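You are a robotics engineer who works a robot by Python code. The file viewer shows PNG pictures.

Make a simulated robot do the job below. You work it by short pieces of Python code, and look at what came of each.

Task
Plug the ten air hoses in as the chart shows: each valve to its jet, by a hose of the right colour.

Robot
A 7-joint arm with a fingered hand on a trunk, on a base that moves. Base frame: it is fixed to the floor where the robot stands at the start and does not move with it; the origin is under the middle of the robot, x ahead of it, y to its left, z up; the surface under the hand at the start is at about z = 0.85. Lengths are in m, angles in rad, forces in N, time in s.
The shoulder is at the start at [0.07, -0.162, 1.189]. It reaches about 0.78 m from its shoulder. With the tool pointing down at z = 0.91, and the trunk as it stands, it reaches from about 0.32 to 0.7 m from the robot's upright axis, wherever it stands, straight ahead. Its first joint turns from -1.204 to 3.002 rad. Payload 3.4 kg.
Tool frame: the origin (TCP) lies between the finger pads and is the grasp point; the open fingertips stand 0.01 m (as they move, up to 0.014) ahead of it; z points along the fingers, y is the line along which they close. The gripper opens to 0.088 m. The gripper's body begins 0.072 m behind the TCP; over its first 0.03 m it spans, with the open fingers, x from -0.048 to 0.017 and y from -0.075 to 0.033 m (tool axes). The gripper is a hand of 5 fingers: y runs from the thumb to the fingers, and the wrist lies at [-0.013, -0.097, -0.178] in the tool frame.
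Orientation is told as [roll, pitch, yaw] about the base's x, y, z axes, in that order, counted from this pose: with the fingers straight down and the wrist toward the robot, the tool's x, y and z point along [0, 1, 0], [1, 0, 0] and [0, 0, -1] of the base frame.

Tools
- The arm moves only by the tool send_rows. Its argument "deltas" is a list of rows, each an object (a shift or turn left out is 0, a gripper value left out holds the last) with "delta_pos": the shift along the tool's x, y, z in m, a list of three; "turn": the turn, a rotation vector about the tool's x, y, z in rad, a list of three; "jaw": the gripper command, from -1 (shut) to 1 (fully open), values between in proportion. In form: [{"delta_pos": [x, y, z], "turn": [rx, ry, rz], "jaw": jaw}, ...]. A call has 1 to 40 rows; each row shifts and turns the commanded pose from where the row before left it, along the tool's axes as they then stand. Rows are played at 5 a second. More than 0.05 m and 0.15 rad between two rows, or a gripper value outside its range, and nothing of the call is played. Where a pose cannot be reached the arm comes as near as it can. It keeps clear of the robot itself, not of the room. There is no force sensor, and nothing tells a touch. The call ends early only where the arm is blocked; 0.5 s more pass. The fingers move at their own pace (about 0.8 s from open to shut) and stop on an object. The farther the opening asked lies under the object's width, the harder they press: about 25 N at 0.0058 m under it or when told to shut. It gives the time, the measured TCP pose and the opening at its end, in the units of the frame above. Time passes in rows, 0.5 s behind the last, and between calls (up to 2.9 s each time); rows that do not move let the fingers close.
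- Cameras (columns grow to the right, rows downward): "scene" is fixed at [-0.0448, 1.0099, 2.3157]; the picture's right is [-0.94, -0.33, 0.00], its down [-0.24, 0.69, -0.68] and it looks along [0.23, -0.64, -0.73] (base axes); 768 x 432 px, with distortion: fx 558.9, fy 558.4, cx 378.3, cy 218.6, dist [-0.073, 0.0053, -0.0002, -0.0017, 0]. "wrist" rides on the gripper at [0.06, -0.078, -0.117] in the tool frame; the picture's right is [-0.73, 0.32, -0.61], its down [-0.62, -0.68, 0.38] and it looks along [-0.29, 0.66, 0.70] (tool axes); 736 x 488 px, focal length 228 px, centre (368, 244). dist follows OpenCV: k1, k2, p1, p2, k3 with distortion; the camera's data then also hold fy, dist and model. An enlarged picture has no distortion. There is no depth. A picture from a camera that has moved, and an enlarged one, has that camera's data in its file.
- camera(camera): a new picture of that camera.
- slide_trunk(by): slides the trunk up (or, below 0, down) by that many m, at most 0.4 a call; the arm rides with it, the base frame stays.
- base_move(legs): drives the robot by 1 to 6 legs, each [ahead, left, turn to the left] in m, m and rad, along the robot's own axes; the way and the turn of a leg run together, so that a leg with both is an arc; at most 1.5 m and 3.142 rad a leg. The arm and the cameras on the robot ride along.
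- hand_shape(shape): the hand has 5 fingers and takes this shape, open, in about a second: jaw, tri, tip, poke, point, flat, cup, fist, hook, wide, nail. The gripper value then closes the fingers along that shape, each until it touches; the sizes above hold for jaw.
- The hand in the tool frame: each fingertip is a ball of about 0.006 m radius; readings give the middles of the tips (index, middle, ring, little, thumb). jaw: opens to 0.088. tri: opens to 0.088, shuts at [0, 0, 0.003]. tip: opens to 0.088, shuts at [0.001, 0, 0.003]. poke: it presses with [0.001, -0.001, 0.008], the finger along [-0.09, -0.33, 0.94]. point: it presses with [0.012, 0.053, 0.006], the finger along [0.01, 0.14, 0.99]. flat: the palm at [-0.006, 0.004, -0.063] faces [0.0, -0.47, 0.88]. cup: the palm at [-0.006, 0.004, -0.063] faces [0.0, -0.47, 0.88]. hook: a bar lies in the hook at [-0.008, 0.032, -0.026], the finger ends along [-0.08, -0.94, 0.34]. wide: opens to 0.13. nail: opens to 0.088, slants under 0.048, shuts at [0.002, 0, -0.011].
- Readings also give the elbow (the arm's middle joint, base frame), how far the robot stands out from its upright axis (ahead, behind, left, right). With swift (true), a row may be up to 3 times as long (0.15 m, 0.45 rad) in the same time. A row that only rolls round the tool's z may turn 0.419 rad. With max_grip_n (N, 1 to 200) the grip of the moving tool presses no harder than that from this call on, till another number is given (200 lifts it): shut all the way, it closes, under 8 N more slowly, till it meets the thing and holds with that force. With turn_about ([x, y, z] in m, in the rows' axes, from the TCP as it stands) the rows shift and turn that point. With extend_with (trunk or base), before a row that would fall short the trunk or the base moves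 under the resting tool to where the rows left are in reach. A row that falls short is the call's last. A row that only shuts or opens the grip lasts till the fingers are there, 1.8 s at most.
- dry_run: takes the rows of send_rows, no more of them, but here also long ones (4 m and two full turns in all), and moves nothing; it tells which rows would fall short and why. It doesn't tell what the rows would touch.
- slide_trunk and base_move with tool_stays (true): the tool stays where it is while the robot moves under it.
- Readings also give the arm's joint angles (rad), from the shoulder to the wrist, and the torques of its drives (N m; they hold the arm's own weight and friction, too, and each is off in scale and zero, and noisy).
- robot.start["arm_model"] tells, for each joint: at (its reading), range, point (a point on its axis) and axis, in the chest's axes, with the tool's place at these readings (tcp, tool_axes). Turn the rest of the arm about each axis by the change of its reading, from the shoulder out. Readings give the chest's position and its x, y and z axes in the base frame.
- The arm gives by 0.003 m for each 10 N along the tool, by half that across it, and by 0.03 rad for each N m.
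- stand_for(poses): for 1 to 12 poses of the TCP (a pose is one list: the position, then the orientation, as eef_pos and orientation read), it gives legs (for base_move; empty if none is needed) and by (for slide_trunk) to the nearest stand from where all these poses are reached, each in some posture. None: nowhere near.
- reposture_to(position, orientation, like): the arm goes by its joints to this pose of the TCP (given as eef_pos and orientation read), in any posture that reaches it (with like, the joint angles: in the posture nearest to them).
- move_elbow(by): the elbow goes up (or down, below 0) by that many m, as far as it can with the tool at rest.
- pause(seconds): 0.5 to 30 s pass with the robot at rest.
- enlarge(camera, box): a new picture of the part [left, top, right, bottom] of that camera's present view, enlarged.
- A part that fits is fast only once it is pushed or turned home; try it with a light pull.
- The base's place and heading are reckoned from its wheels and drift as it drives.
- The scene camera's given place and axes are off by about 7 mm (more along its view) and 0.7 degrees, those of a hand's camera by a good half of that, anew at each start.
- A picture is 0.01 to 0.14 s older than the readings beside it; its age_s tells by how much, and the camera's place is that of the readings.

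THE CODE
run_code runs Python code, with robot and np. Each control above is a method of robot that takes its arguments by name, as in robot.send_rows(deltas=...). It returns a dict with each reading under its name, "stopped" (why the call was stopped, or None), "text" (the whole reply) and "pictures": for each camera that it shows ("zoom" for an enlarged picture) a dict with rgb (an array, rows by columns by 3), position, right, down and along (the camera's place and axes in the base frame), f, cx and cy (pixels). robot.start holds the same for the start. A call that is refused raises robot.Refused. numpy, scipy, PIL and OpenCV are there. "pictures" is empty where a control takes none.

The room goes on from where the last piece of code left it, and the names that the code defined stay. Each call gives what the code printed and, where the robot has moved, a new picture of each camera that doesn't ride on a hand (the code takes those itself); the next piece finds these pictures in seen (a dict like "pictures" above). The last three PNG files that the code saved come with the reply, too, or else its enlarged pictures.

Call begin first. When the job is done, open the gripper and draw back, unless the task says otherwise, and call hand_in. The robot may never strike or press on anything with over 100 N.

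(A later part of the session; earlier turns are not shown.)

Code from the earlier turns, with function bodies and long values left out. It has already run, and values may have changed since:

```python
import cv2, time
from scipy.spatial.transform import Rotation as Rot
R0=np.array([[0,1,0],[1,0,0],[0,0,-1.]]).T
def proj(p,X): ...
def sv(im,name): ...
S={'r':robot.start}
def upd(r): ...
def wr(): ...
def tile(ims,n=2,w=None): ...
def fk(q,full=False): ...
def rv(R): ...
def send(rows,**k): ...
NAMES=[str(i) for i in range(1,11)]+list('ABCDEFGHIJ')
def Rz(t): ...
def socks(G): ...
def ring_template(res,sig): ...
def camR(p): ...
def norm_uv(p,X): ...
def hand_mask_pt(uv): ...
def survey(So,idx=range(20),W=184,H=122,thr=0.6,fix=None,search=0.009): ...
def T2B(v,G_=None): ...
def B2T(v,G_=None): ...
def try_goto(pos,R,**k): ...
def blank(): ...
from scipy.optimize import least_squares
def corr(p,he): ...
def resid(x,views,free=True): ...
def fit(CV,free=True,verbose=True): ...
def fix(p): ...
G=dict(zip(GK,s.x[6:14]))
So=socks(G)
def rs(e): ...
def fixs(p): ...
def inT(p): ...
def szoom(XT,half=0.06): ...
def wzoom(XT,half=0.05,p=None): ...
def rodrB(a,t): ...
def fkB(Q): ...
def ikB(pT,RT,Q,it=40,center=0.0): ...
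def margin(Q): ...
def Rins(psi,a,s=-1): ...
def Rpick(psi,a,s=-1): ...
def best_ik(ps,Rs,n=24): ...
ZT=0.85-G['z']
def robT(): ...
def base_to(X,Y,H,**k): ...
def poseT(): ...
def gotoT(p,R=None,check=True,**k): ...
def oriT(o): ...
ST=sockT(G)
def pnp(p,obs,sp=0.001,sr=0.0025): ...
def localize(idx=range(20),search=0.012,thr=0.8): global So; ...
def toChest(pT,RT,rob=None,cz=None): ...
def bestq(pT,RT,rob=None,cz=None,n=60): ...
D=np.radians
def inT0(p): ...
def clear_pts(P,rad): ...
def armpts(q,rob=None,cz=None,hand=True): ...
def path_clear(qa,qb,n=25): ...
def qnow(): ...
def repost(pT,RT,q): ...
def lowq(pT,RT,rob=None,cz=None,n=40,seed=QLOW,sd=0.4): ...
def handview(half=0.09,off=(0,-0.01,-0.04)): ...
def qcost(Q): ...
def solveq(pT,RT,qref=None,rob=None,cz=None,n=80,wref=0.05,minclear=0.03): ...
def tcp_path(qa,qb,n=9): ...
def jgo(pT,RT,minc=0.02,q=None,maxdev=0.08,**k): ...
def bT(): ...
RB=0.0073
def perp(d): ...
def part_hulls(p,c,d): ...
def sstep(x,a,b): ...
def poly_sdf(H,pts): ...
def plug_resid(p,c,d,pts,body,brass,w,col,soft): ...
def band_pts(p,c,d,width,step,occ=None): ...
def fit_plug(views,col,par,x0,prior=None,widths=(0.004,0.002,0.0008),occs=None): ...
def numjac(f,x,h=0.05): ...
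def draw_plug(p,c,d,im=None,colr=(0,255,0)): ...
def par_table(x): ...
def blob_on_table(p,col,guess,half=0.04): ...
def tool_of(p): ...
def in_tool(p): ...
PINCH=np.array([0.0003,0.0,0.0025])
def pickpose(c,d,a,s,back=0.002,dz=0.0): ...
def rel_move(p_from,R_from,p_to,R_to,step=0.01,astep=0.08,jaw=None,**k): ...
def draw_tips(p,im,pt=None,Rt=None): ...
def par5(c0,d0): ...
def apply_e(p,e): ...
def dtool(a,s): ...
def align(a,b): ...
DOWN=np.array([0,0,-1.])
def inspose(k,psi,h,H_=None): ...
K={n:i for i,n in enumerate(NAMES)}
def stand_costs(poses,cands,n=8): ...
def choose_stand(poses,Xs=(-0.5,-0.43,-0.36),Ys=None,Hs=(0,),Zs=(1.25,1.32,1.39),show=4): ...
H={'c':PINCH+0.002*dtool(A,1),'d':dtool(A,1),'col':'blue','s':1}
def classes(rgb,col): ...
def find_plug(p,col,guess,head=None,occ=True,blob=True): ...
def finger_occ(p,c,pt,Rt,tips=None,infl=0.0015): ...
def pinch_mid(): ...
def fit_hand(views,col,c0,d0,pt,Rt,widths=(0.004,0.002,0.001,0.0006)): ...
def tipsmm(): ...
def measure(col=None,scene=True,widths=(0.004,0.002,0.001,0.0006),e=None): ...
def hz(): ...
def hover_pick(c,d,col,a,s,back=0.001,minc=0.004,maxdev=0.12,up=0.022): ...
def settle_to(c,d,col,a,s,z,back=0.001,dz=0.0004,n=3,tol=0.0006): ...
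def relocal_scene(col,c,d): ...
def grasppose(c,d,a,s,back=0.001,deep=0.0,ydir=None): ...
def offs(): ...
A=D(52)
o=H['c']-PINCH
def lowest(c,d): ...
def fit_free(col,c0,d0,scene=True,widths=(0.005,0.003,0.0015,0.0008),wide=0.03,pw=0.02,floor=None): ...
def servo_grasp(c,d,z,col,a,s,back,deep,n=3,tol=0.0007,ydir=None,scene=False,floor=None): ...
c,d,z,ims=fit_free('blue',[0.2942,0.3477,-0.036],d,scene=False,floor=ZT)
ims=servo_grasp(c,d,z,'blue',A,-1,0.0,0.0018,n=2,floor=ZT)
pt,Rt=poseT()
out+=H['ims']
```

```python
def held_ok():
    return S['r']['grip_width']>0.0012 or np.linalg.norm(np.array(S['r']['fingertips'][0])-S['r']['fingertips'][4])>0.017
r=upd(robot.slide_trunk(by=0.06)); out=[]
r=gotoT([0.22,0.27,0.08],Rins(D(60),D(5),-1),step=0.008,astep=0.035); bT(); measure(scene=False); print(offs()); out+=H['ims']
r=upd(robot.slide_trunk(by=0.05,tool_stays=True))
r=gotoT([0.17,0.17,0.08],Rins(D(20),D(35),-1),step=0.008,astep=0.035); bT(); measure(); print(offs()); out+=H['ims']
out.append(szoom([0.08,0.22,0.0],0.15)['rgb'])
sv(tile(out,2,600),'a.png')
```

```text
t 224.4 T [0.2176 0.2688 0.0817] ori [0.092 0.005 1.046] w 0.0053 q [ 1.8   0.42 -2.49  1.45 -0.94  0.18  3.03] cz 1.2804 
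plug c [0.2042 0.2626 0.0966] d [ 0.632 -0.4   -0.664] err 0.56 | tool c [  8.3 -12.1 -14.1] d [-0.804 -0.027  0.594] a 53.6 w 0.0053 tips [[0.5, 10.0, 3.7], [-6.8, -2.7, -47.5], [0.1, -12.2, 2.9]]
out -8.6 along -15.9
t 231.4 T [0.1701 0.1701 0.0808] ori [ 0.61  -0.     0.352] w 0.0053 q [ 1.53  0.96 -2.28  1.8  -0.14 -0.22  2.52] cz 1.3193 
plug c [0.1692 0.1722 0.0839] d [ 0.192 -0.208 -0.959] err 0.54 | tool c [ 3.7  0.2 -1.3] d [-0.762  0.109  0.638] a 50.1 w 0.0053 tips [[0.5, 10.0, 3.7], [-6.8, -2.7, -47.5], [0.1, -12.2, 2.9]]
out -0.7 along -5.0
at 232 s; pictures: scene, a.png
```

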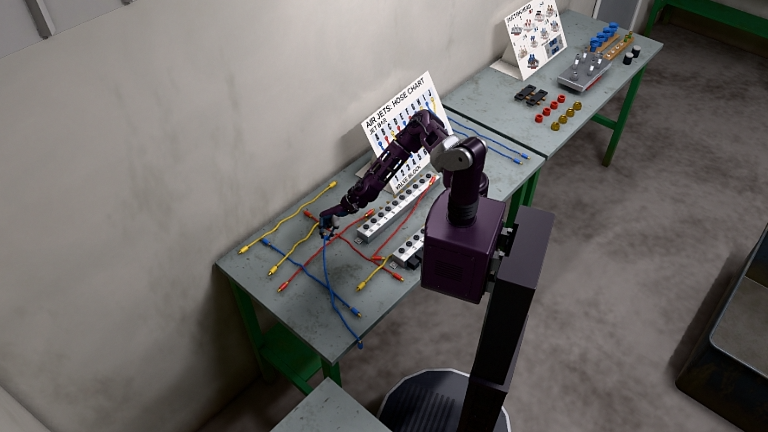

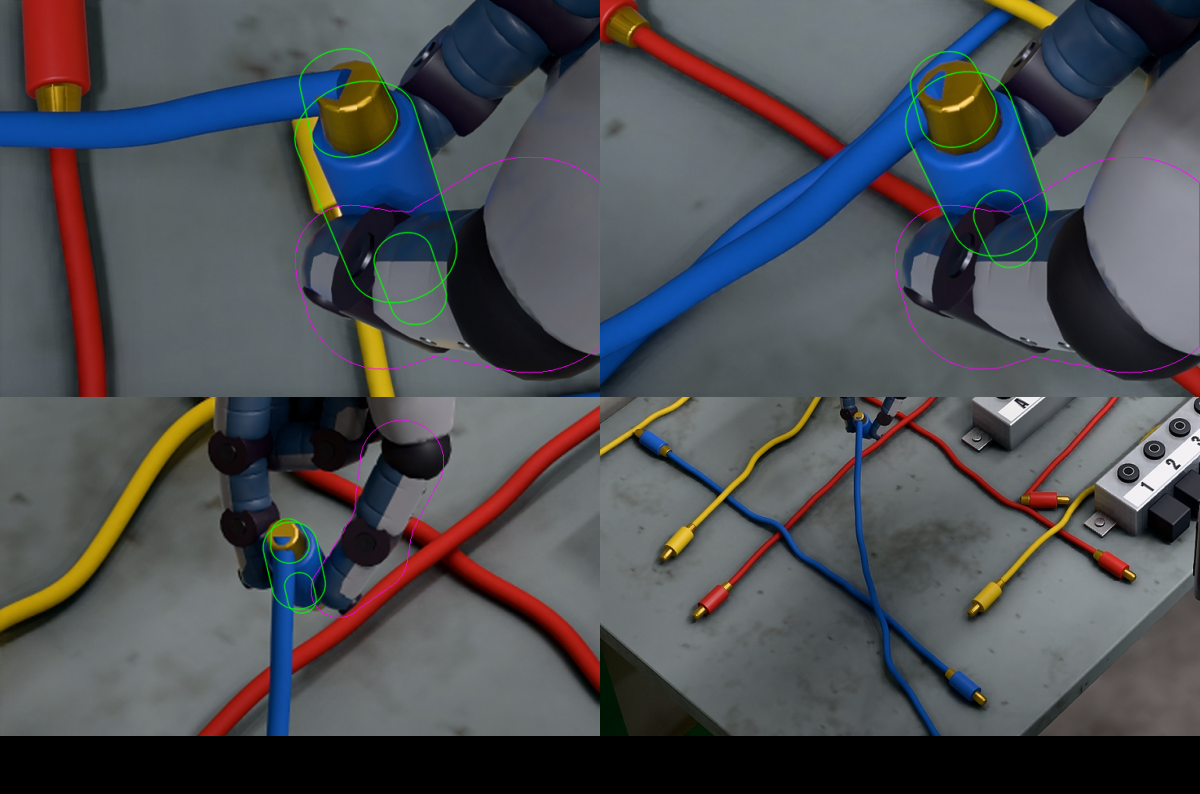

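```python
def clutter_mask(p,c,d,fg,marg):
    px=p['f']/((c-p['position'])@p['along']); m=np.zeros(fg.shape,np.uint8)
    for Hh in part_hulls(p,c,d): cv2.fillConvexPoly(m,Hh.round().astype(np.int32),1)
    dt=cv2.distanceTransform(1-m,cv2.DIST_L2,5)
    cl=((fg>0.5)&(dt>marg*px+1)&(dt<(marg+0.0015)*px+2)).astype(np.uint8)
    cl=cv2.morphologyEx(cl,cv2.MORPH_OPEN,np.ones((2,2),np.uint8))
    if not cl.any(): return cl
    d2=cv2.distanceTransform(1-cl,cv2.DIST_L2,5)
    return (d2<(marg+0.0012)*px+1).astype(np.uint8)
def band_pts(p,c,d,width,step,occ=None):
    Hs=part_hulls(p,c,d); m=np.zeros(p['rgb'].shape[:2],np.uint8)
    for Hh in Hs: cv2.polylines(m,[Hh.round().astype(np.int32)],True,1,int(2*width+1))
    e=proj(p,[c-0.021*d])[0]; px=p['f']/((c-p['position'])@p['along'])
    cv2.circle(m,tuple(e.round().astype(int).tolist()),int(px*0.0034),0,-1)
    if occ is not None: m[occ>0]=0
    g=np.zeros_like(m); g[::step,::step]=1; v,u=np.nonzero(m&g); return u,v
def fit_plug(views,col,par,x0,prior=None,widths=(0.004,0.002,0.0008),occs=None):
    x=np.array(x0,float); CL=[classes(p['rgb'],col) for p in views]
    for wd in widths:
        c,d=par(x); data=[]; nn=0
        for i,(p,(b,br)) in enumerate(zip(views,CL)):
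            px=p['f']/np.linalg.norm(c-p['position']); W=max(2,wd*px); st=max(1,int(W/4))
            oc=clutter_mask(p,c,d,np.maximum(b,br),max(wd*1.1,0.0012))
            if occs is not None: oc=oc|occs[i]
            p['ign']=oc
            u,v=band_pts(p,c,d,W,st,oc); soft=max(2.0,W*0.6)
            if len(u)<10: continue
            bb,brr=(cv2.blur(b,(int(soft)|1,)*2),cv2.blur(br,(int(soft)|1,)*2)) if soft>3 else (b,br)
            data.append((p,np.c_[u,v].astype(float),bb[v,u],brr[v,u],np.sqrt(600/max(len(u),600)),soft)); nn+=min(len(u),600)
        if not data: return x,9.0
        def f(x):
            c,d=par(x); r=[plug_resid(p,c,d,pts,b,br,w,col,soft) for p,pts,b,br,w,soft in data]
            if prior: r.append(prior(x))
            return np.concatenate(r)
        s=least_squares(f,x,x_scale=1.0,method='trf',max_nfev=12,jac=lambda x:numjac(f,x)); x=s.x
    return x,float(np.sqrt(2*s.cost/nn))
def fit_hand(views,col,c0,d0,pt,Rt,widths=(0.002,0.001,0.0006),pw=0.5):
    par=par5(c0,d0); occs=[finger_occ(p,c0,pt,Rt) for p in views]; mid=pt+Rt@pinch_mid()
    def prior(x):
        c,d=par(x); o=mid-c; oy=o@Rt[:,1]; o=o-(o@d)*d; return np.r_[o/0.003*0.5,oy/0.001*0.7,x[:3]*0.1,x[3:]*0.1]
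    x,e=fit_plug(views,col,par,np.zeros(5),prior,widths,occs); c,d=par(x)
    ims=[]
    for p in views:
        im=draw_plug(p,c,d); cs,_=cv2.findContours(p['ign'],cv2.RETR_LIST,cv2.CHAIN_APPROX_NONE); cv2.drawContours(im,cs,-1,(255,0,255),1); ims.append(im)
    return c,d,e,ims
def measure(col=None,scene=True,widths=(0.0025,0.0012,0.0006),e=None):
    col=col or H['col']; z=hz()
    if e is not None: z=apply_e(z,e)
    pt,Rt=tool_of(z); vs=[z]+([szoom(pt,0.035)] if scene else [])
    c,d,err,ims=fit_hand(vs,col,pt+Rt@H['c'],Rt@H['d'],pt,Rt,widths)
    H['c']=Rt.T@(c-pt); H['d']=Rt.T@d; H['ims']=ims; H['tool']=(pt,Rt); H['cw']=c; H['dw']=d; H['err']=err; H['views']=vs
    print('plug c',c.round(4),'d',d.round(3),'err %.2f'%err,'| tool c',(H['c']*1000).round(1),'d',H['d'].round(3),'a %.1f'%np.degrees(np.arctan2(abs(H['d'][0]),H['d'][2])),'w',S['r']['grip_width'],offs())
    return c,d
H.update(c=np.array([0.001,-0.0013,0.0005]),d=np.array([-0.815,0,0.58])); H['d']/=np.linalg.norm(H['d'])
r=upd(robot.base_move(legs=[[-0.09,0.0,-0.1]],tool_stays=True)); print(robT(),r['stopped']); bT()
p_,R_=inspose(K['A'],D(-25),0.06)
q,cst=solveq(p_,R_); print(q,cst)
r=gotoT(p_,R_,step=0.008,astep=0.035); bT()
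p=localize(); measure(); sv(tile(H['ims']+[p['rgb']],3,520),'a.png')
```

```text
[-0.4358  0.1157  0.246 ] None
t 234.6 T [0.1706 0.1659 0.0805] ori [0.606 0.001 0.343] w 0.0068 q [ 1.5   0.6  -2.25  1.29 -0.02  0.07  2.55] cz 1.3204 
[ 0.273   0.957  -0.6822  1.6482  0.0985 -0.3705  2.1152] 0.15913538581642167
t 240.7 T [ 0.1594 -0.0021  0.0719] ori [ 0.954  0.002 -0.436] w 0.0059 q [ 0.48  1.04 -1.03  1.63 -0.24 -0.38  2.62] cz 1.3274 
too few 0
plug c [ 0.1598 -0.0007  0.0713] d [-0.002  0.021 -1.   ] err 0.41 | tool c [0.6 0.1 1.2] d [-0.805 -0.008  0.593] a 53.6 w 0.0059 out -0.9 along -1.0
at 241 s; pictures: scene, a.png
```

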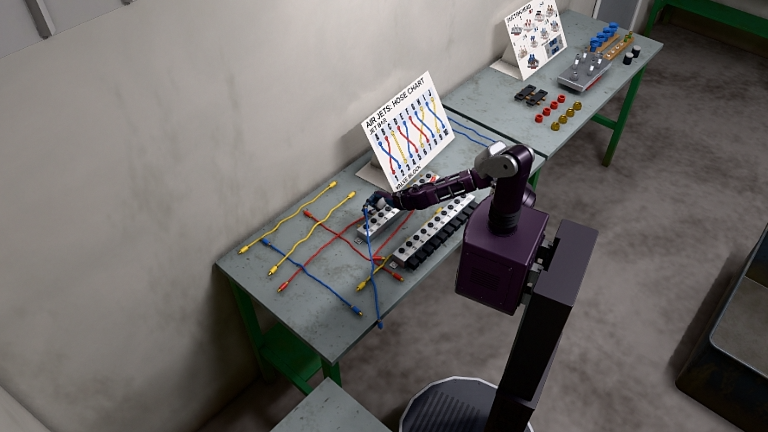

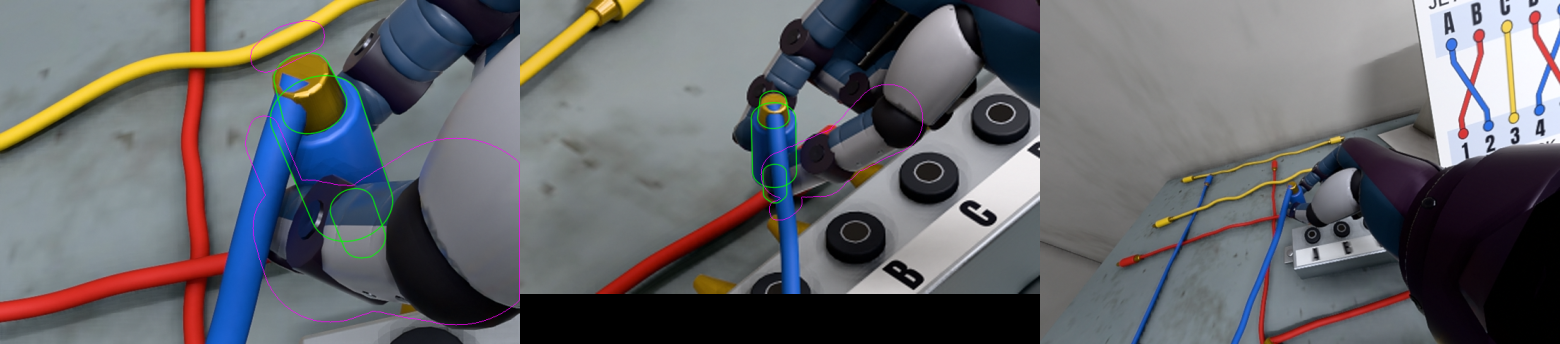

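```python
def hand_mask_pt(uv):
    t=S['r']['fingertips']
    if t[4][1]<-0.03: poly=[[736,195],[560,225],[450,190],[420,195],[365,225],[372,260],[375,290],[315,355],[335,378],[440,320],[505,375],[530,488],[736,488]]
    elif t[4][1]<-0.018: poly=[[736,195],[560,225],[450,190],[420,195],[362,250],[362,270],[378,275],[378,295],[340,300],[340,325],[395,338],[445,312],[505,375],[530,488],[736,488]]
    else: poly=[[736,195],[560,225],[450,190],[420,195],[345,258],[342,305],[360,318],[400,325],[445,305],[505,375],[530,488],[736,488]]
    return cv2.pointPolygonTest(np.array(poly,np.float32),(float(uv[0]),float(uv[1])),False)>=0
USED=set()
def free_idx(): return [i for i in range(20) if i not in USED]
def localize(idx=None,search=0.012,thr=0.8,nmin=2):
    global So
    p=survey(socks(G),idx=free_idx() if idx is None else idx,fix=fix,search=search,thr=thr); pt=inT(fix(p)); obs=p['obs']
    if len(obs)<nmin: print('too few',len(obs)); p['ok']=False; return p
    c0,Rc0=pt['position'],camR(pt)
    def f(e):
        Rc=Rot.from_rotvec(e[3:]).as_matrix()@Rc0; out=[]
        for k,v in obs.items():
            X=(ST[k]-c0-e[:3])@Rc; out+=list((X[:2]/X[2]-v[0])*228.4/0.06)
        return np.r_[out,e[:3]/[0.015,0.015,0.001],e[3:]/[0.002,0.002,0.01]]
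    s=least_squares(f,np.zeros(6),x_scale=0.001,loss='soft_l1'); e=s.x; m=np.abs(s.fun[:-6]).max()*0.06
    dth=e[5]; Xm=ST[list(obs)].mean(0); Rr=Rot.from_rotvec(e[3:]).as_matrix()
    Xseen=pt['position']+Rr.T@(Xm-pt['position']-e[:3])
    XB=T2B(Xseen); G['th']-=dth; o=XB-Rz(G['th'])@Xm; G['x'],G['y']=o[0],o[1]; So=socks(G)
    print('localized',[NAMES[k] for k in sorted(obs)],'res %.2f shift'%m,np.round((Xseen-Xm)*1000,1),'turn',np.round(e[3:]*1000,1)); p['ok']=True
    return p
def cam_fix(near,search=0.004,thr=0.75,nmax=6):
    "correction of the wrist camera's place from the free sockets near a point"
    idx=sorted(free_idx(),key=lambda i:np.linalg.norm(ST[i]-near))[:nmax]
    p=survey(socks(G),idx=idx,fix=fix,search=search,thr=thr)
    if not p['obs']: print(' no sockets seen'); return None
    e,m=pnp(inT(fix(p)),p['obs']); print(' cam fix',[NAMES[k] for k in p['obs']],(e*1000).round(1),'res %.2f'%m); return e
p=localize()
def go_plug(k,h,step=0.006,astep=0.035,rot=True,dxy=(0,0)):
    "from the last measure: bring the plug upright with its face h over socket k"
    pt,Rt=H['tool']; R=align(H['dw'],DOWN)@Rt if rot else Rt
    tip=H['c']+0.023*H['d']; target=ST[k]+[dxy[0],dxy[1],h-0.010]
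    return rel_move(pt,Rt,target-R@tip,R,step=step,astep=astep)
measure(e=cam_fix(ST[K['A']]))
r=go_plug(K['A'],0.018); bT()
measure(e=cam_fix(ST[K['A']])); print('tip',(H['cw']+0.025*H['dw']-ST[K['A']])*1000)
sv(tile(H['ims'],2),'a.png')
```

```text
localized ['A', 'B'] res 0.01 shift [ 0.6 -1.1 -0.2] turn [-0.1 -0.1  5. ]
 cam fix ['A', 'B'] [-0.  -0.   0.3 -0.1 -0.1  0.2] res 0.00
plug c [0.1588 0.0003 0.0723] d [ 0.007  0.015 -1.   ] err 0.38 | tool c [ 1.  -0.1  0.6] d [-0.806  0.003  0.591] a 53.7 w 0.0059 out -1.1 along -1.7
t 242.5 T [0.1583 0.     0.0315] ori [ 0.938  0.006 -0.43 ] w 0.0059 q [ 0.38  0.93 -0.93  1.49 -0.32 -0.3   2.58] cz 1.3281 
 no sockets seen
plug c [ 0.1589 -0.0002  0.0312] d [ 0.008  0.006 -1.   ] err 0.40 | tool c [1.5 0.2 0.1] d [-0.8    0.009  0.6  ] a 53.1 w 0.0059 out -1.2 along -2.4
tip [ 0.1314 -0.011   6.2214]
at 243 s; pictures: scene, a.png
```

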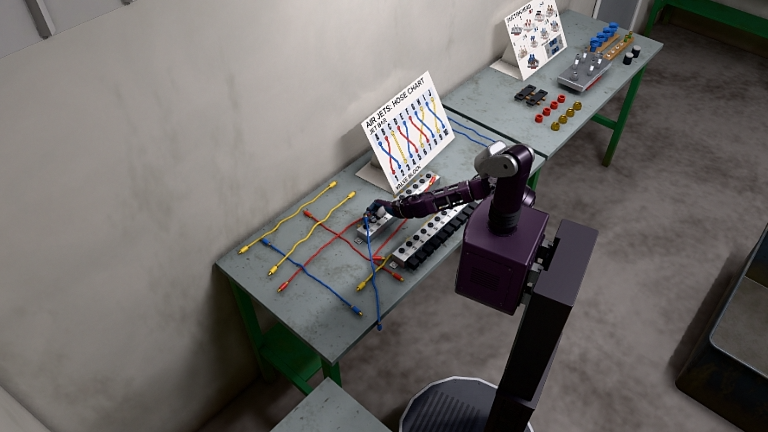

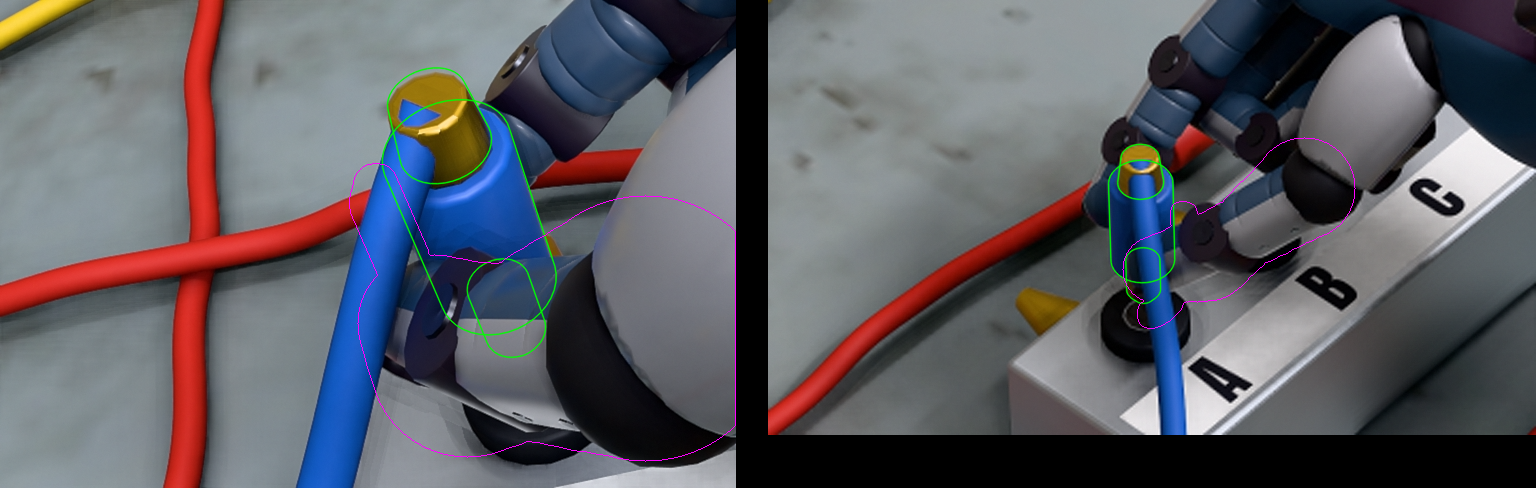

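```python
def dz(v,step=0.002,dxy=(0,0)):
    pt,Rt=poseT(); n=max(1,int(np.ceil(abs(v)/step))); return send([{'delta_pos':(Rt.T@np.array([dxy[0],dxy[1],v])/n).tolist()}]*n)
def rep(k):
    print('   face %.1f'%((H['cw']+0.013*H['dw'])[2]*1000),'tip xy',((H['cw']+0.025*H['dw']-ST[k])[:2]*1000).round(1),'tcp',((H['tool'][0]-ST[k])*1000).round(1),'tips',(np.array(S['r']['fingertips'])[[0,4]]*1000).round(1).tolist(),'tq',S['r']['joint torques'])
out=[]
for v in (-0.009,-0.004,-0.004):
    r=dz(v); measure(); rep(K['A']); out+=H['ims']
    if H['c']@H['d']-PINCH@H['d']<-0.005: break
sv(tile(out,2,600),'a.png')
```

```text
plug c [ 0.159  -0.0001  0.0216] d [ 0.034 -0.044 -0.998] err 0.44 | tool c [0.7 0.2 0.6] d [-0.821  0.051  0.569] a 55.3 w 0.0064 out -1.3 along -1.4
   face 8.6 tip xy [ 0.9 -1.2] tcp [-0.5 -0.8 21.4] tips [[0.7, 9.2, 3.4], [0.3, -12.6, 3.1]] tq [6.73, 6.74, 5.14, 2.77, -0.12, 0.14, -0.08]
plug c [0.1565 0.001  0.0213] d [ 0.039  0.006 -0.999] err 0.42 | tool c [ 1.1 -0.7 -1.8] d [-0.795  0.038  0.605] a 52.7 w 0.0055 out -2.9 along -3.3
   face 8.3 tip xy [-1.4  1.2] tcp [-1.4  1.4 19.3] tips [[2.6, 8.2, 3.9], [0.3, -12.6, 3.1]] tq [5.62, 6.86, 4.73, 1.16, -0.27, -0.08, -0.19]
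plug c [0.1584 0.0012 0.0193] d [ 0.018 -0.052 -0.999] err 0.41 | tool c [ 3.6 -0.1 -1.2] d [-0.829  0.041  0.558] a 56.1 w 0.006 out -1.3 along -4.8
   face 6.3 tip xy [-0.1 -0.1] tcp [-0.9  0.1 15.7] tips [[3.9, 9.5, 3.8], [2.1, -12.2, 3.5]] tq [5.47, 6.84, 4.6, 1.05, -0.2, -0.19, -0.19]
at 251 s; pictures: scene, a.png
```

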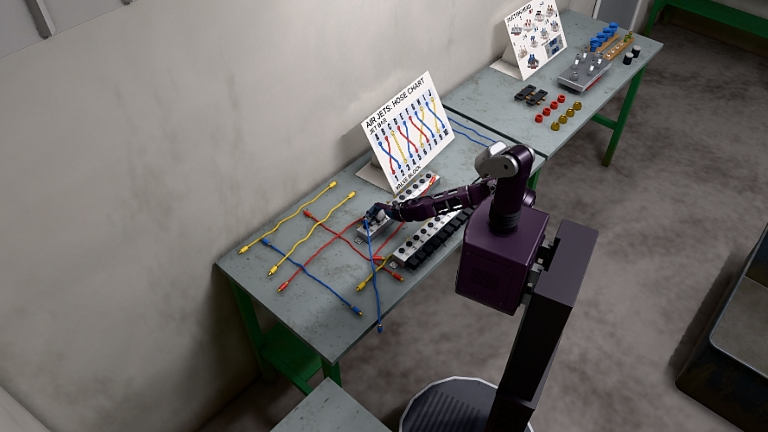

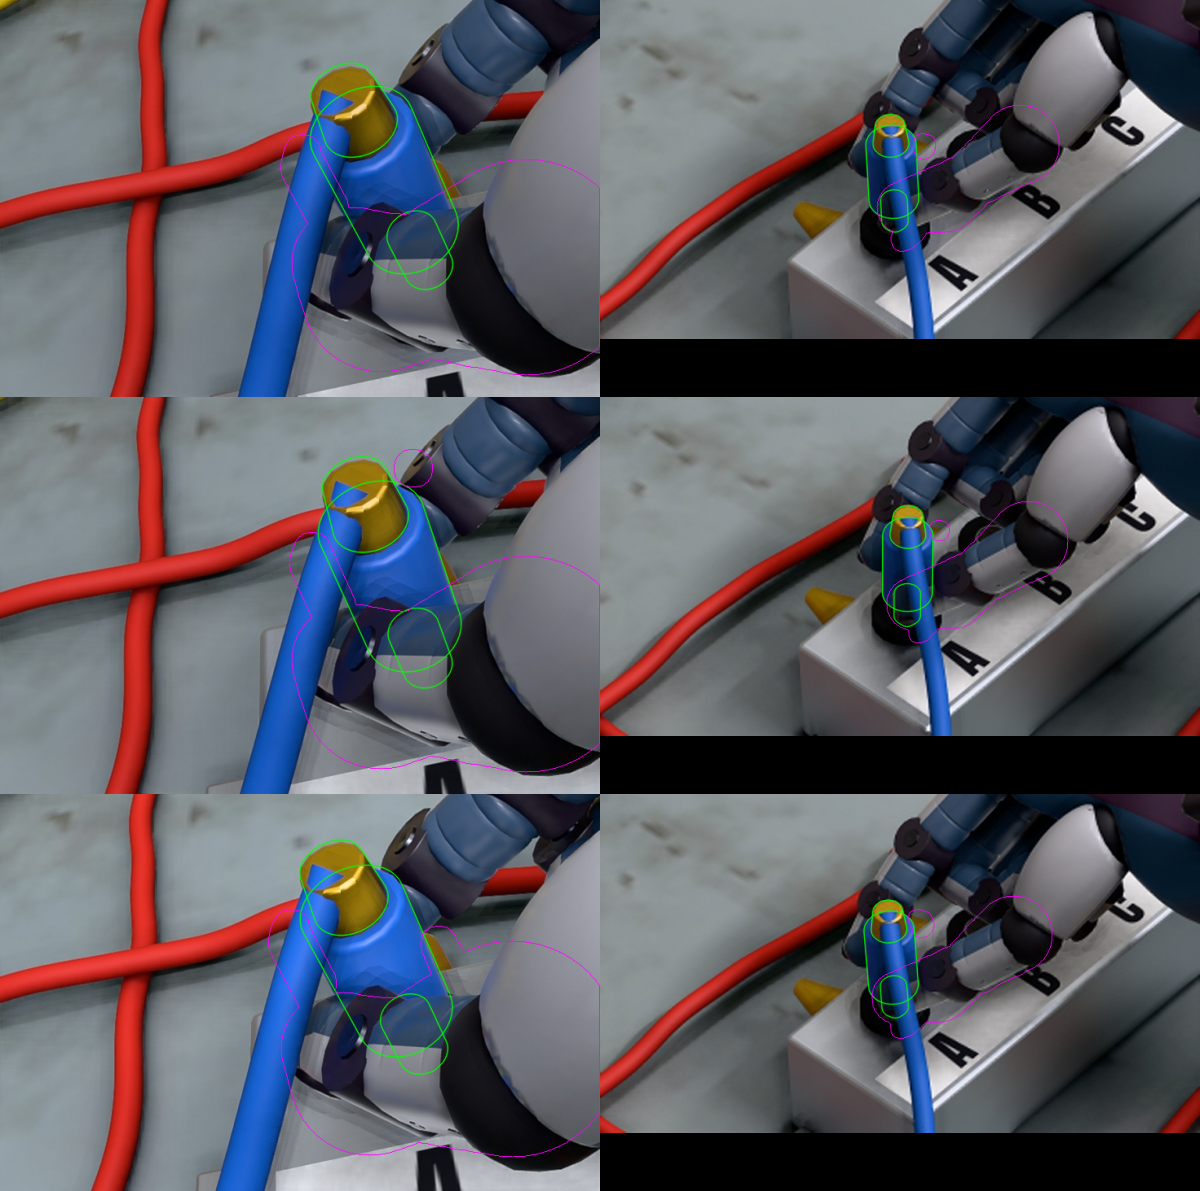

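```python
out=[]
for v in (-0.003,-0.003,-0.003):
    r=dz(v); measure(); rep(K['A']); out+=H['ims']
    if (H['cw']+0.013*H['dw'])[2]<0.0007: break
sv(tile(out,2,600),'a.png')
```

```text
plug c [0.1591 0.0015 0.0176] d [-0.004 -0.073 -0.997] err 0.47 | tool c [ 4.4  0.  -1.5] d [-0.845  0.029  0.534] a 57.7 w 0.006 out -1.2 along -5.6
   face 4.6 tip xy [ 0.1 -0.4] tcp [-0.4  0.2 13.1] tips [[3.9, 9.5, 3.8], [2.8, -11.9, 3.2]] tq [3.91, 6.18, 3.45, 0.27, -0.16, -0.19, -0.29]
plug c [0.1585 0.0024 0.0191] d [-0.021 -0.066 -0.998] err 0.42 | tool c [ 5.3 -0.5 -2.3] d [-0.847  0.009  0.531] a 57.9 w 0.0056 out -1.4 along -6.8
   face 6.1 tip xy [-0.9  0.7] tcp [-0.5  1.1 13.4] tips [[3.9, 9.5, 3.8], [3.0, -11.0, 3.2]] tq [2.89, 6.28, 1.8, -0.16, -0.12, -0.36, -0.33]
plug c [0.1573 0.0009 0.018 ] d [-0.071  0.104 -0.992] err 0.40 | tool c [ 6.1 -1.7 -6.8] d [-0.765 -0.105  0.636] a 50.3 w 0.0055 out -3.4 along -10.2
   face 5.1 tip xy [-3.4  3.5] tcp [0.7 1.9 9.1] tips [[4.3, 7.4, 3.8], [3.6, -9.6, 2.1]] tq [3.23, 7.93, 2.17, -0.46, -0.05, -0.94, -0.37]
at 253 s; pictures: scene, a.png
```

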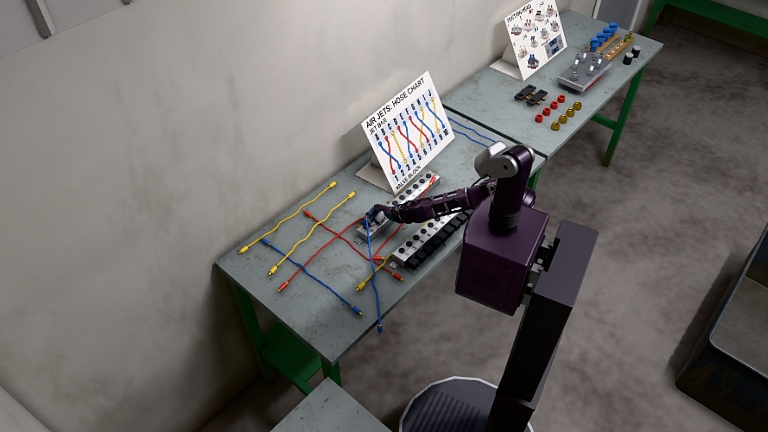

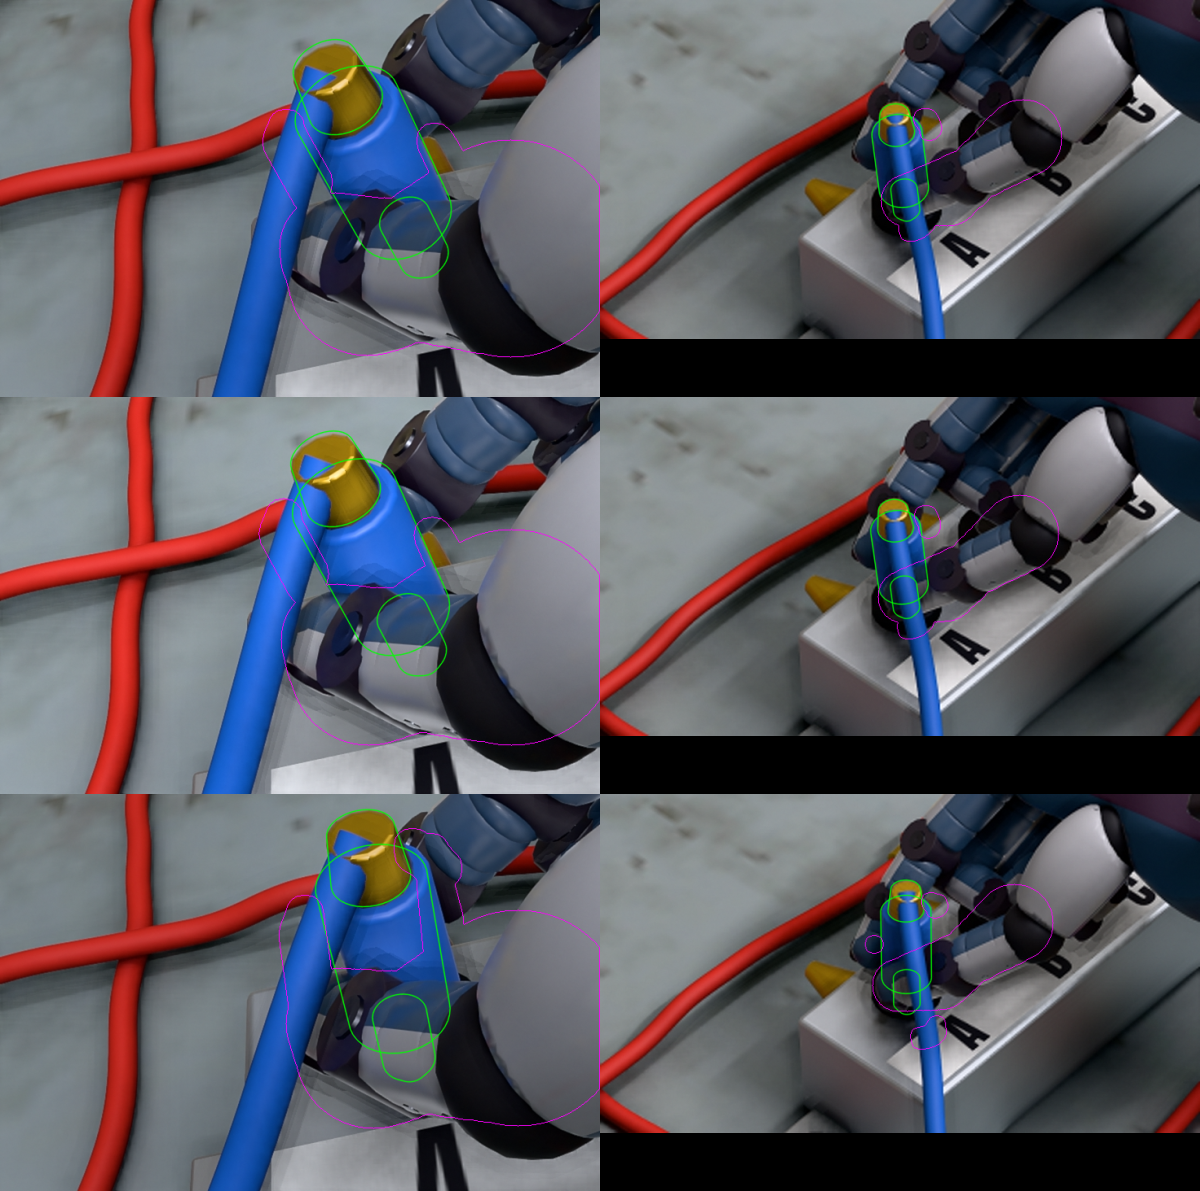

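```python
r=dz(0.004); r=send([{'jaw':-0.35},{},{}])
pt,Rt=poseT(); r=gotoT(pt+Rt@np.array([0,0,-0.012])+[0,0,0.015],step=0.006)
e=cam_fix(ST[K['A']])
def fit_sock(k,col,scene=True,e=None,face0=0.003,wide=0.028):
    c0=ST[k]+[0,0,0.013+face0]; z=wzoom(c0,wide)
    if e is not None: z=apply_e(z,e)
    pt,Rt=tool_of(z); vs=[z]+([szoom(c0,0.03)] if scene else [])
    def par(x):
        d=np.array([0.05*x[1],0.05*x[2],-1]); d/=np.linalg.norm(d); return ST[k]+np.array([x[3],x[4],0])*1e-3-d*(0.013+x[0]*1e-3),d
    x,err=fit_plug(vs,col,par,[face0*1e3,0,0,0,0],lambda x:np.r_[x[0]*0.02,x[1:3]*0.1,x[3:]*1.0],(0.004,0.002,0.001,0.0006),[finger_occ(v,c0,pt,Rt) for v in vs]); c,d=par(x)
    print(NAMES[k],'gap %.1f mm'%x[0],'tilt',np.degrees(0.05*x[1:3]).round(1),'xy',x[3:].round(1),'fit %.2f'%err)
    return x[0]*1e-3,c,d,[draw_plug(v,c,d) for v in vs],vs
g,c,d,ims,vs=fit_sock(K['A'],'blue',e=e)
sv(tile(ims+[v['rgb'] for v in vs],2,700),'a.png')
```

```text
no sockets seen
A gap 4.4 mm tilt [-0.6  3.7] xy [-0.9 -0.3] fit 0.39
at 258 s; pictures: scene, a.png
```

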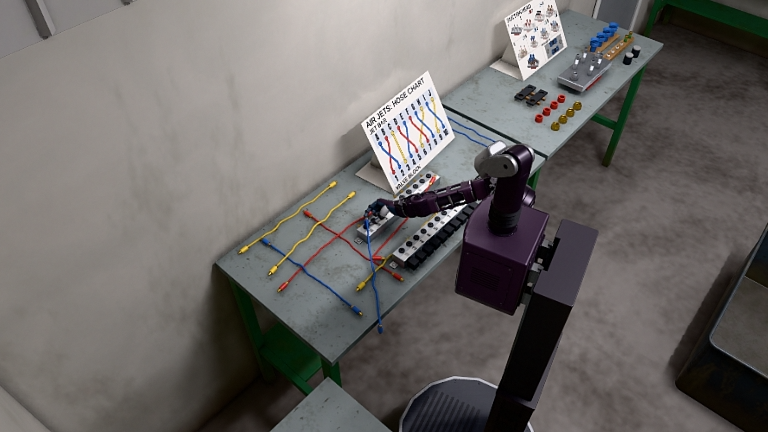

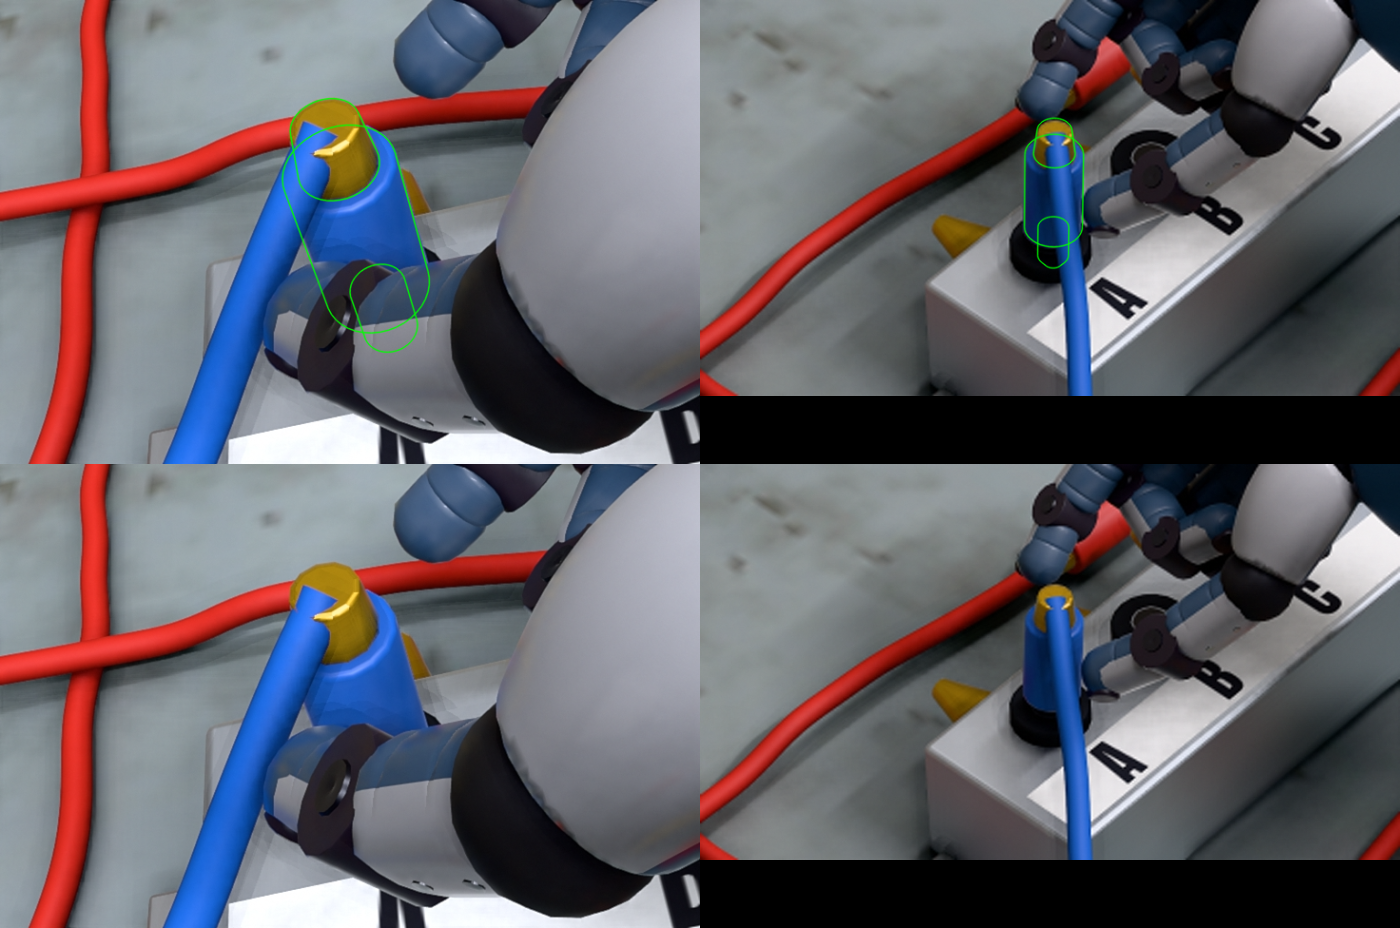

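```python
pt,Rt=poseT(); r=gotoT(pt+[0,0,0.04],step=0.01)
FD=np.array([-0.09,-0.33,0.94]); FD/=np.linalg.norm(FD)
def Rpoke(psi,frac=1.0):
    R=Rz(psi)@R0; w=rv(align(R@FD,DOWN)); return Rot.from_rotvec(w*frac).as_matrix()@R
Rp=Rpoke(D(-10),0.6)
r=jgo(ST[K['A']]+[0,0,0.10],Rp)
r=upd(robot.hand_shape(shape='poke')); print(r['fingertips'],r['grip_width'])
top=c-0.021*d; tip=np.array(r['fingertips'][0])
r=gotoT(top+[0,0,0.006+0.012]-Rp@tip,Rp,step=0.01); bT(); print(r['fingertips'])
e=cam_fix(ST[K['A']]); g,c,d,ims,vs=fit_sock(K['A'],'blue',e=e,face0=g)
pt,Rt=tool_of(vs[0]); out=[]
for v,im in zip(vs,ims):
    X=pt+Rt@np.array(S['r']['fingertips'][0]); cv2.circle(im,tuple(proj(v,X)[0].round().astype(int).tolist()),int(0.006*v['f']/((X-v['position'])@v['along'])),(255,255,0),1,cv2.LINE_AA); out.append(im)
print(X-ST[K['A']]); sv(tile(out+[wr()['rgb']],2,700),'a.png')
```

```text
jgo q [ 1.27  0.95 -1.8   1.81  0.32 -1.11  1.81] margin 0.30 dev 0.034 clear ('jet', 0.059)
[[0.0012, 0.006, 0.0044], [-0.0078, -0.0033, -0.0347], [-0.0213, -0.006, -0.0431], [-0.0331, -0.0071, -0.0466], [0.0098, 0.0005, -0.0318]] 0.0
t 264.3 T [ 0.1499 -0.003   0.0596] ori [ 0.056 -0.199 -0.182] w 0.0 q [ 1.22  0.92 -1.87  1.77  0.24 -1.08  1.92] cz 1.3253 
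[[0.0016, -0.0012, 0.0019], [-0.0085, -0.0032, -0.0396], [-0.0212, -0.0058, -0.0463], [-0.0314, -0.0073, -0.0499], [0.0051, -0.0034, -0.0334]]
 cam fix ['B', 'D', 'E'] [-0.   1.4  0.7 -1.3 -0.4  0.4] res 0.01
A gap 4.0 mm tilt [0.4 4.1] xy [-0.5 -0. ] fit 0.37
[-0.01   -0.0005  0.0585]
at 264 s; pictures: scene, a.png
```

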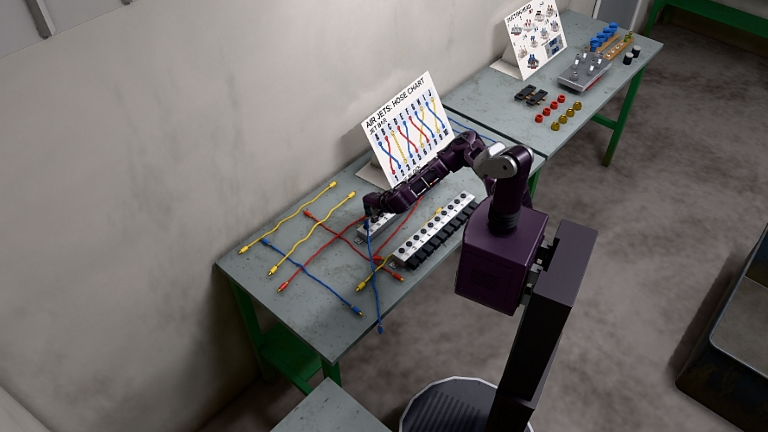

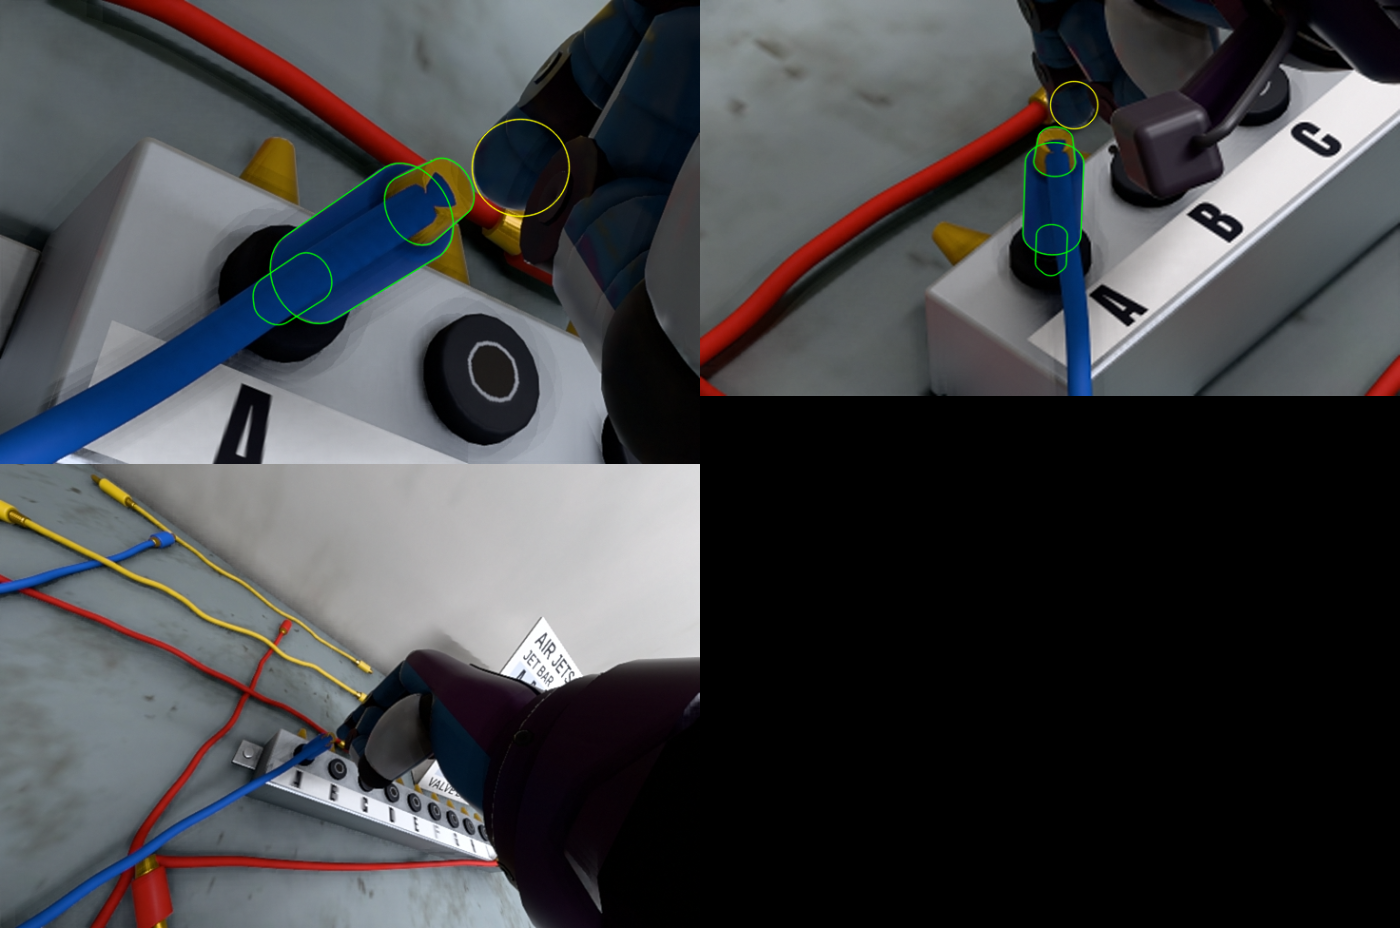

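```python
PK=np.array([0.0012,-0.0012,0.002])
def fz(t0):
    "rough vertical force from the change of the first four joint torques"
    q=qnow(); p,R,P,Ax=fk(q,True); J=np.cross(Ax,p-P)[:,2]; dt=np.array(S['r']['joint torques'])-t0
    return float(-(J[:4]@dt[:4])/(J[:4]@J[:4]))
top=c-0.021*d; pt,Rt=tool_of(vs[0])
r=rel_move(pt,Rt,top+[0,0,0.006+0.006]-Rt@PK,Rt,step=0.005)
e=cam_fix(ST[K['A']]); g,c,d,ims,vs=fit_sock(K['A'],'blue',e=e,face0=g); pt,Rt=tool_of(vs[0]); top=c-0.021*d
print('finger-top',(pt+Rt@PK-top)*1000)
r=dz(-0.003,dxy=(top-pt-Rt@PK)[:2]); t0=np.array(r['joint torques']); out=[]
for i in range(7):
    r=dz(-0.002); g,c,d,ims,vs=fit_sock(K['A'],'blue',face0=g); pt,Rt=tool_of(vs[0])
    F=fz(t0); print('   finger-top',((pt+Rt@np.array(r['fingertips'][0])-(c-0.021*d))*1000).round(1),'tcp z',round(pt[2]*1000,1),'tip',r['fingertips'][0],'F %.1f'%F)
    if i%2==0: out+=ims
    if g<0.0008 or F>22: break
out+=ims
sv(tile(out,4,400),'a.png')
```

```text
cam fix ['B', 'D', 'E'] [-0.1 -0.1  0.7 -1.6 -0.3 -0.7] res 0.01
A gap 4.1 mm tilt [0.2 3.8] xy [-0.6 -0. ] fit 0.37
finger-top [ 0.0605 -0.3478 12.2838]
A gap 1.8 mm tilt [-1.6  5.3] xy [-0.3 -0.8] fit 0.43
   finger-top [-1.3  1.5  9. ] tcp z 46.7 tip [0.0016, -0.0012, 0.0019] F 0.2
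A gap -0.1 mm tilt [-1.2  4.4] xy [ 1.6 -2.5] fit 0.42
   finger-top [-0.7  1.7  8. ] tcp z 44.5 tip [0.0018, 0.0, 0.0029] F 2.2
at 268 s; pictures: scene, a.png
```

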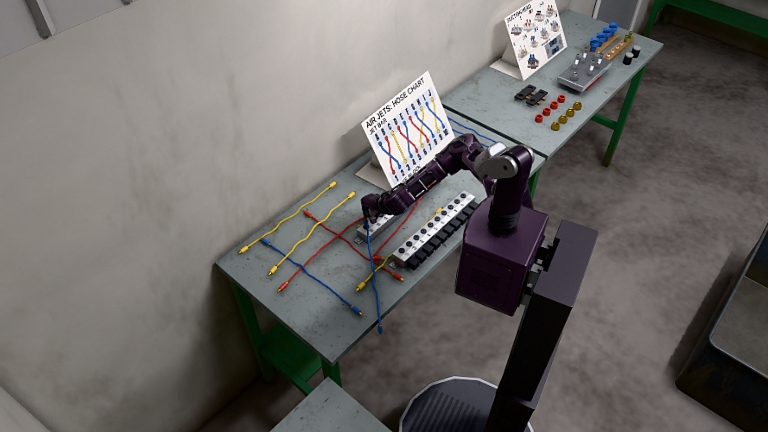

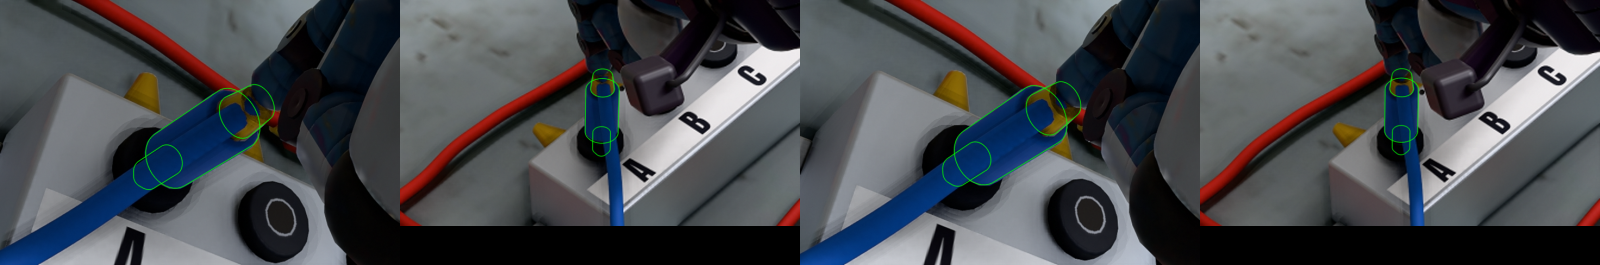

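```python
def camz():
    return tool_of(inT(fix(wr())))[0]
for i in range(8):
    r=dz(-0.0015); F=fz(t0); pt=camz(); print('tcp',((pt-ST[K['A']])*1000).round(1),'tip',r['fingertips'][0],'F %.1f'%F,r['joint torques'],r['stopped'])
    if F>17: break
z1=hz(); h1=szoom(top,0.03)
r=dz(0.022,step=0.006)
e=cam_fix(ST[K['A']]); g,c,d,ims,vs=fit_sock(K['A'],'blue',e=e,face0=0.001)
sv(tile([z1['rgb'],h1['rgb']]+ims,2,650),'a.png')
```

```text
tcp [ 1.4 -4.8 45.5] tip [0.0017, 0.0007, 0.0021] F 5.5 [7.38, 1.88, 4.11, 0.33, 0.07, 0.16, -0.07] None
tcp [ 1.4 -4.7 45.4] tip [0.0017, -0.0001, 0.0029] F 6.0 [7.31, 1.81, 3.68, -0.08, 0.11, 0.12, -0.03] None
tcp [ 1.  -3.8 43.6] tip [0.0017, -0.0001, 0.0029] F 10.4 [5.32, 1.36, 2.17, 0.53, 0.52, 0.3, -0.15] None
tcp [ 2.1 -4.8 43.6] tip [0.0017, -0.0001, 0.0029] F 13.1 [4.27, 1.42, 0.85, 0.38, 0.92, 0.34, -0.28] None
tcp [ 1.4 -4.  43.6] tip [0.0017, -0.0001, 0.0029] F 14.6 [3.71, 2.07, 0.01, 0.59, 1.12, 0.36, -0.26] None
tcp [ 1.5 -4.2 40.2] tip [0.0016, 0.0009, 0.0036] F 11.4 [5.22, 2.34, 1.16, 0.4, 0.64, 0.28, -0.26] None
tcp [ 1.6 -3.9 37.6] tip [0.0016, 0.0011, 0.0024] F 13.3 [4.01, 2.05, 1.0, 0.6, 0.81, 0.3, -0.24] None
tcp [ 2.2 -3.8 37.7] tip [0.002, 0.0001, 0.0021] F 13.0 [4.68, 1.72, 0.35, 0.73, 1.1, 0.16, -0.29] None
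 cam fix ['B', 'D', 'E'] [ 0.2  0.9  1.1 -0.2 -0.7 -0.9] res 0.01
A gap -0.3 mm tilt [0.3 1.2] xy [-0.2 -0.1] fit 0.37
at 274 s; pictures: scene, a.png
```

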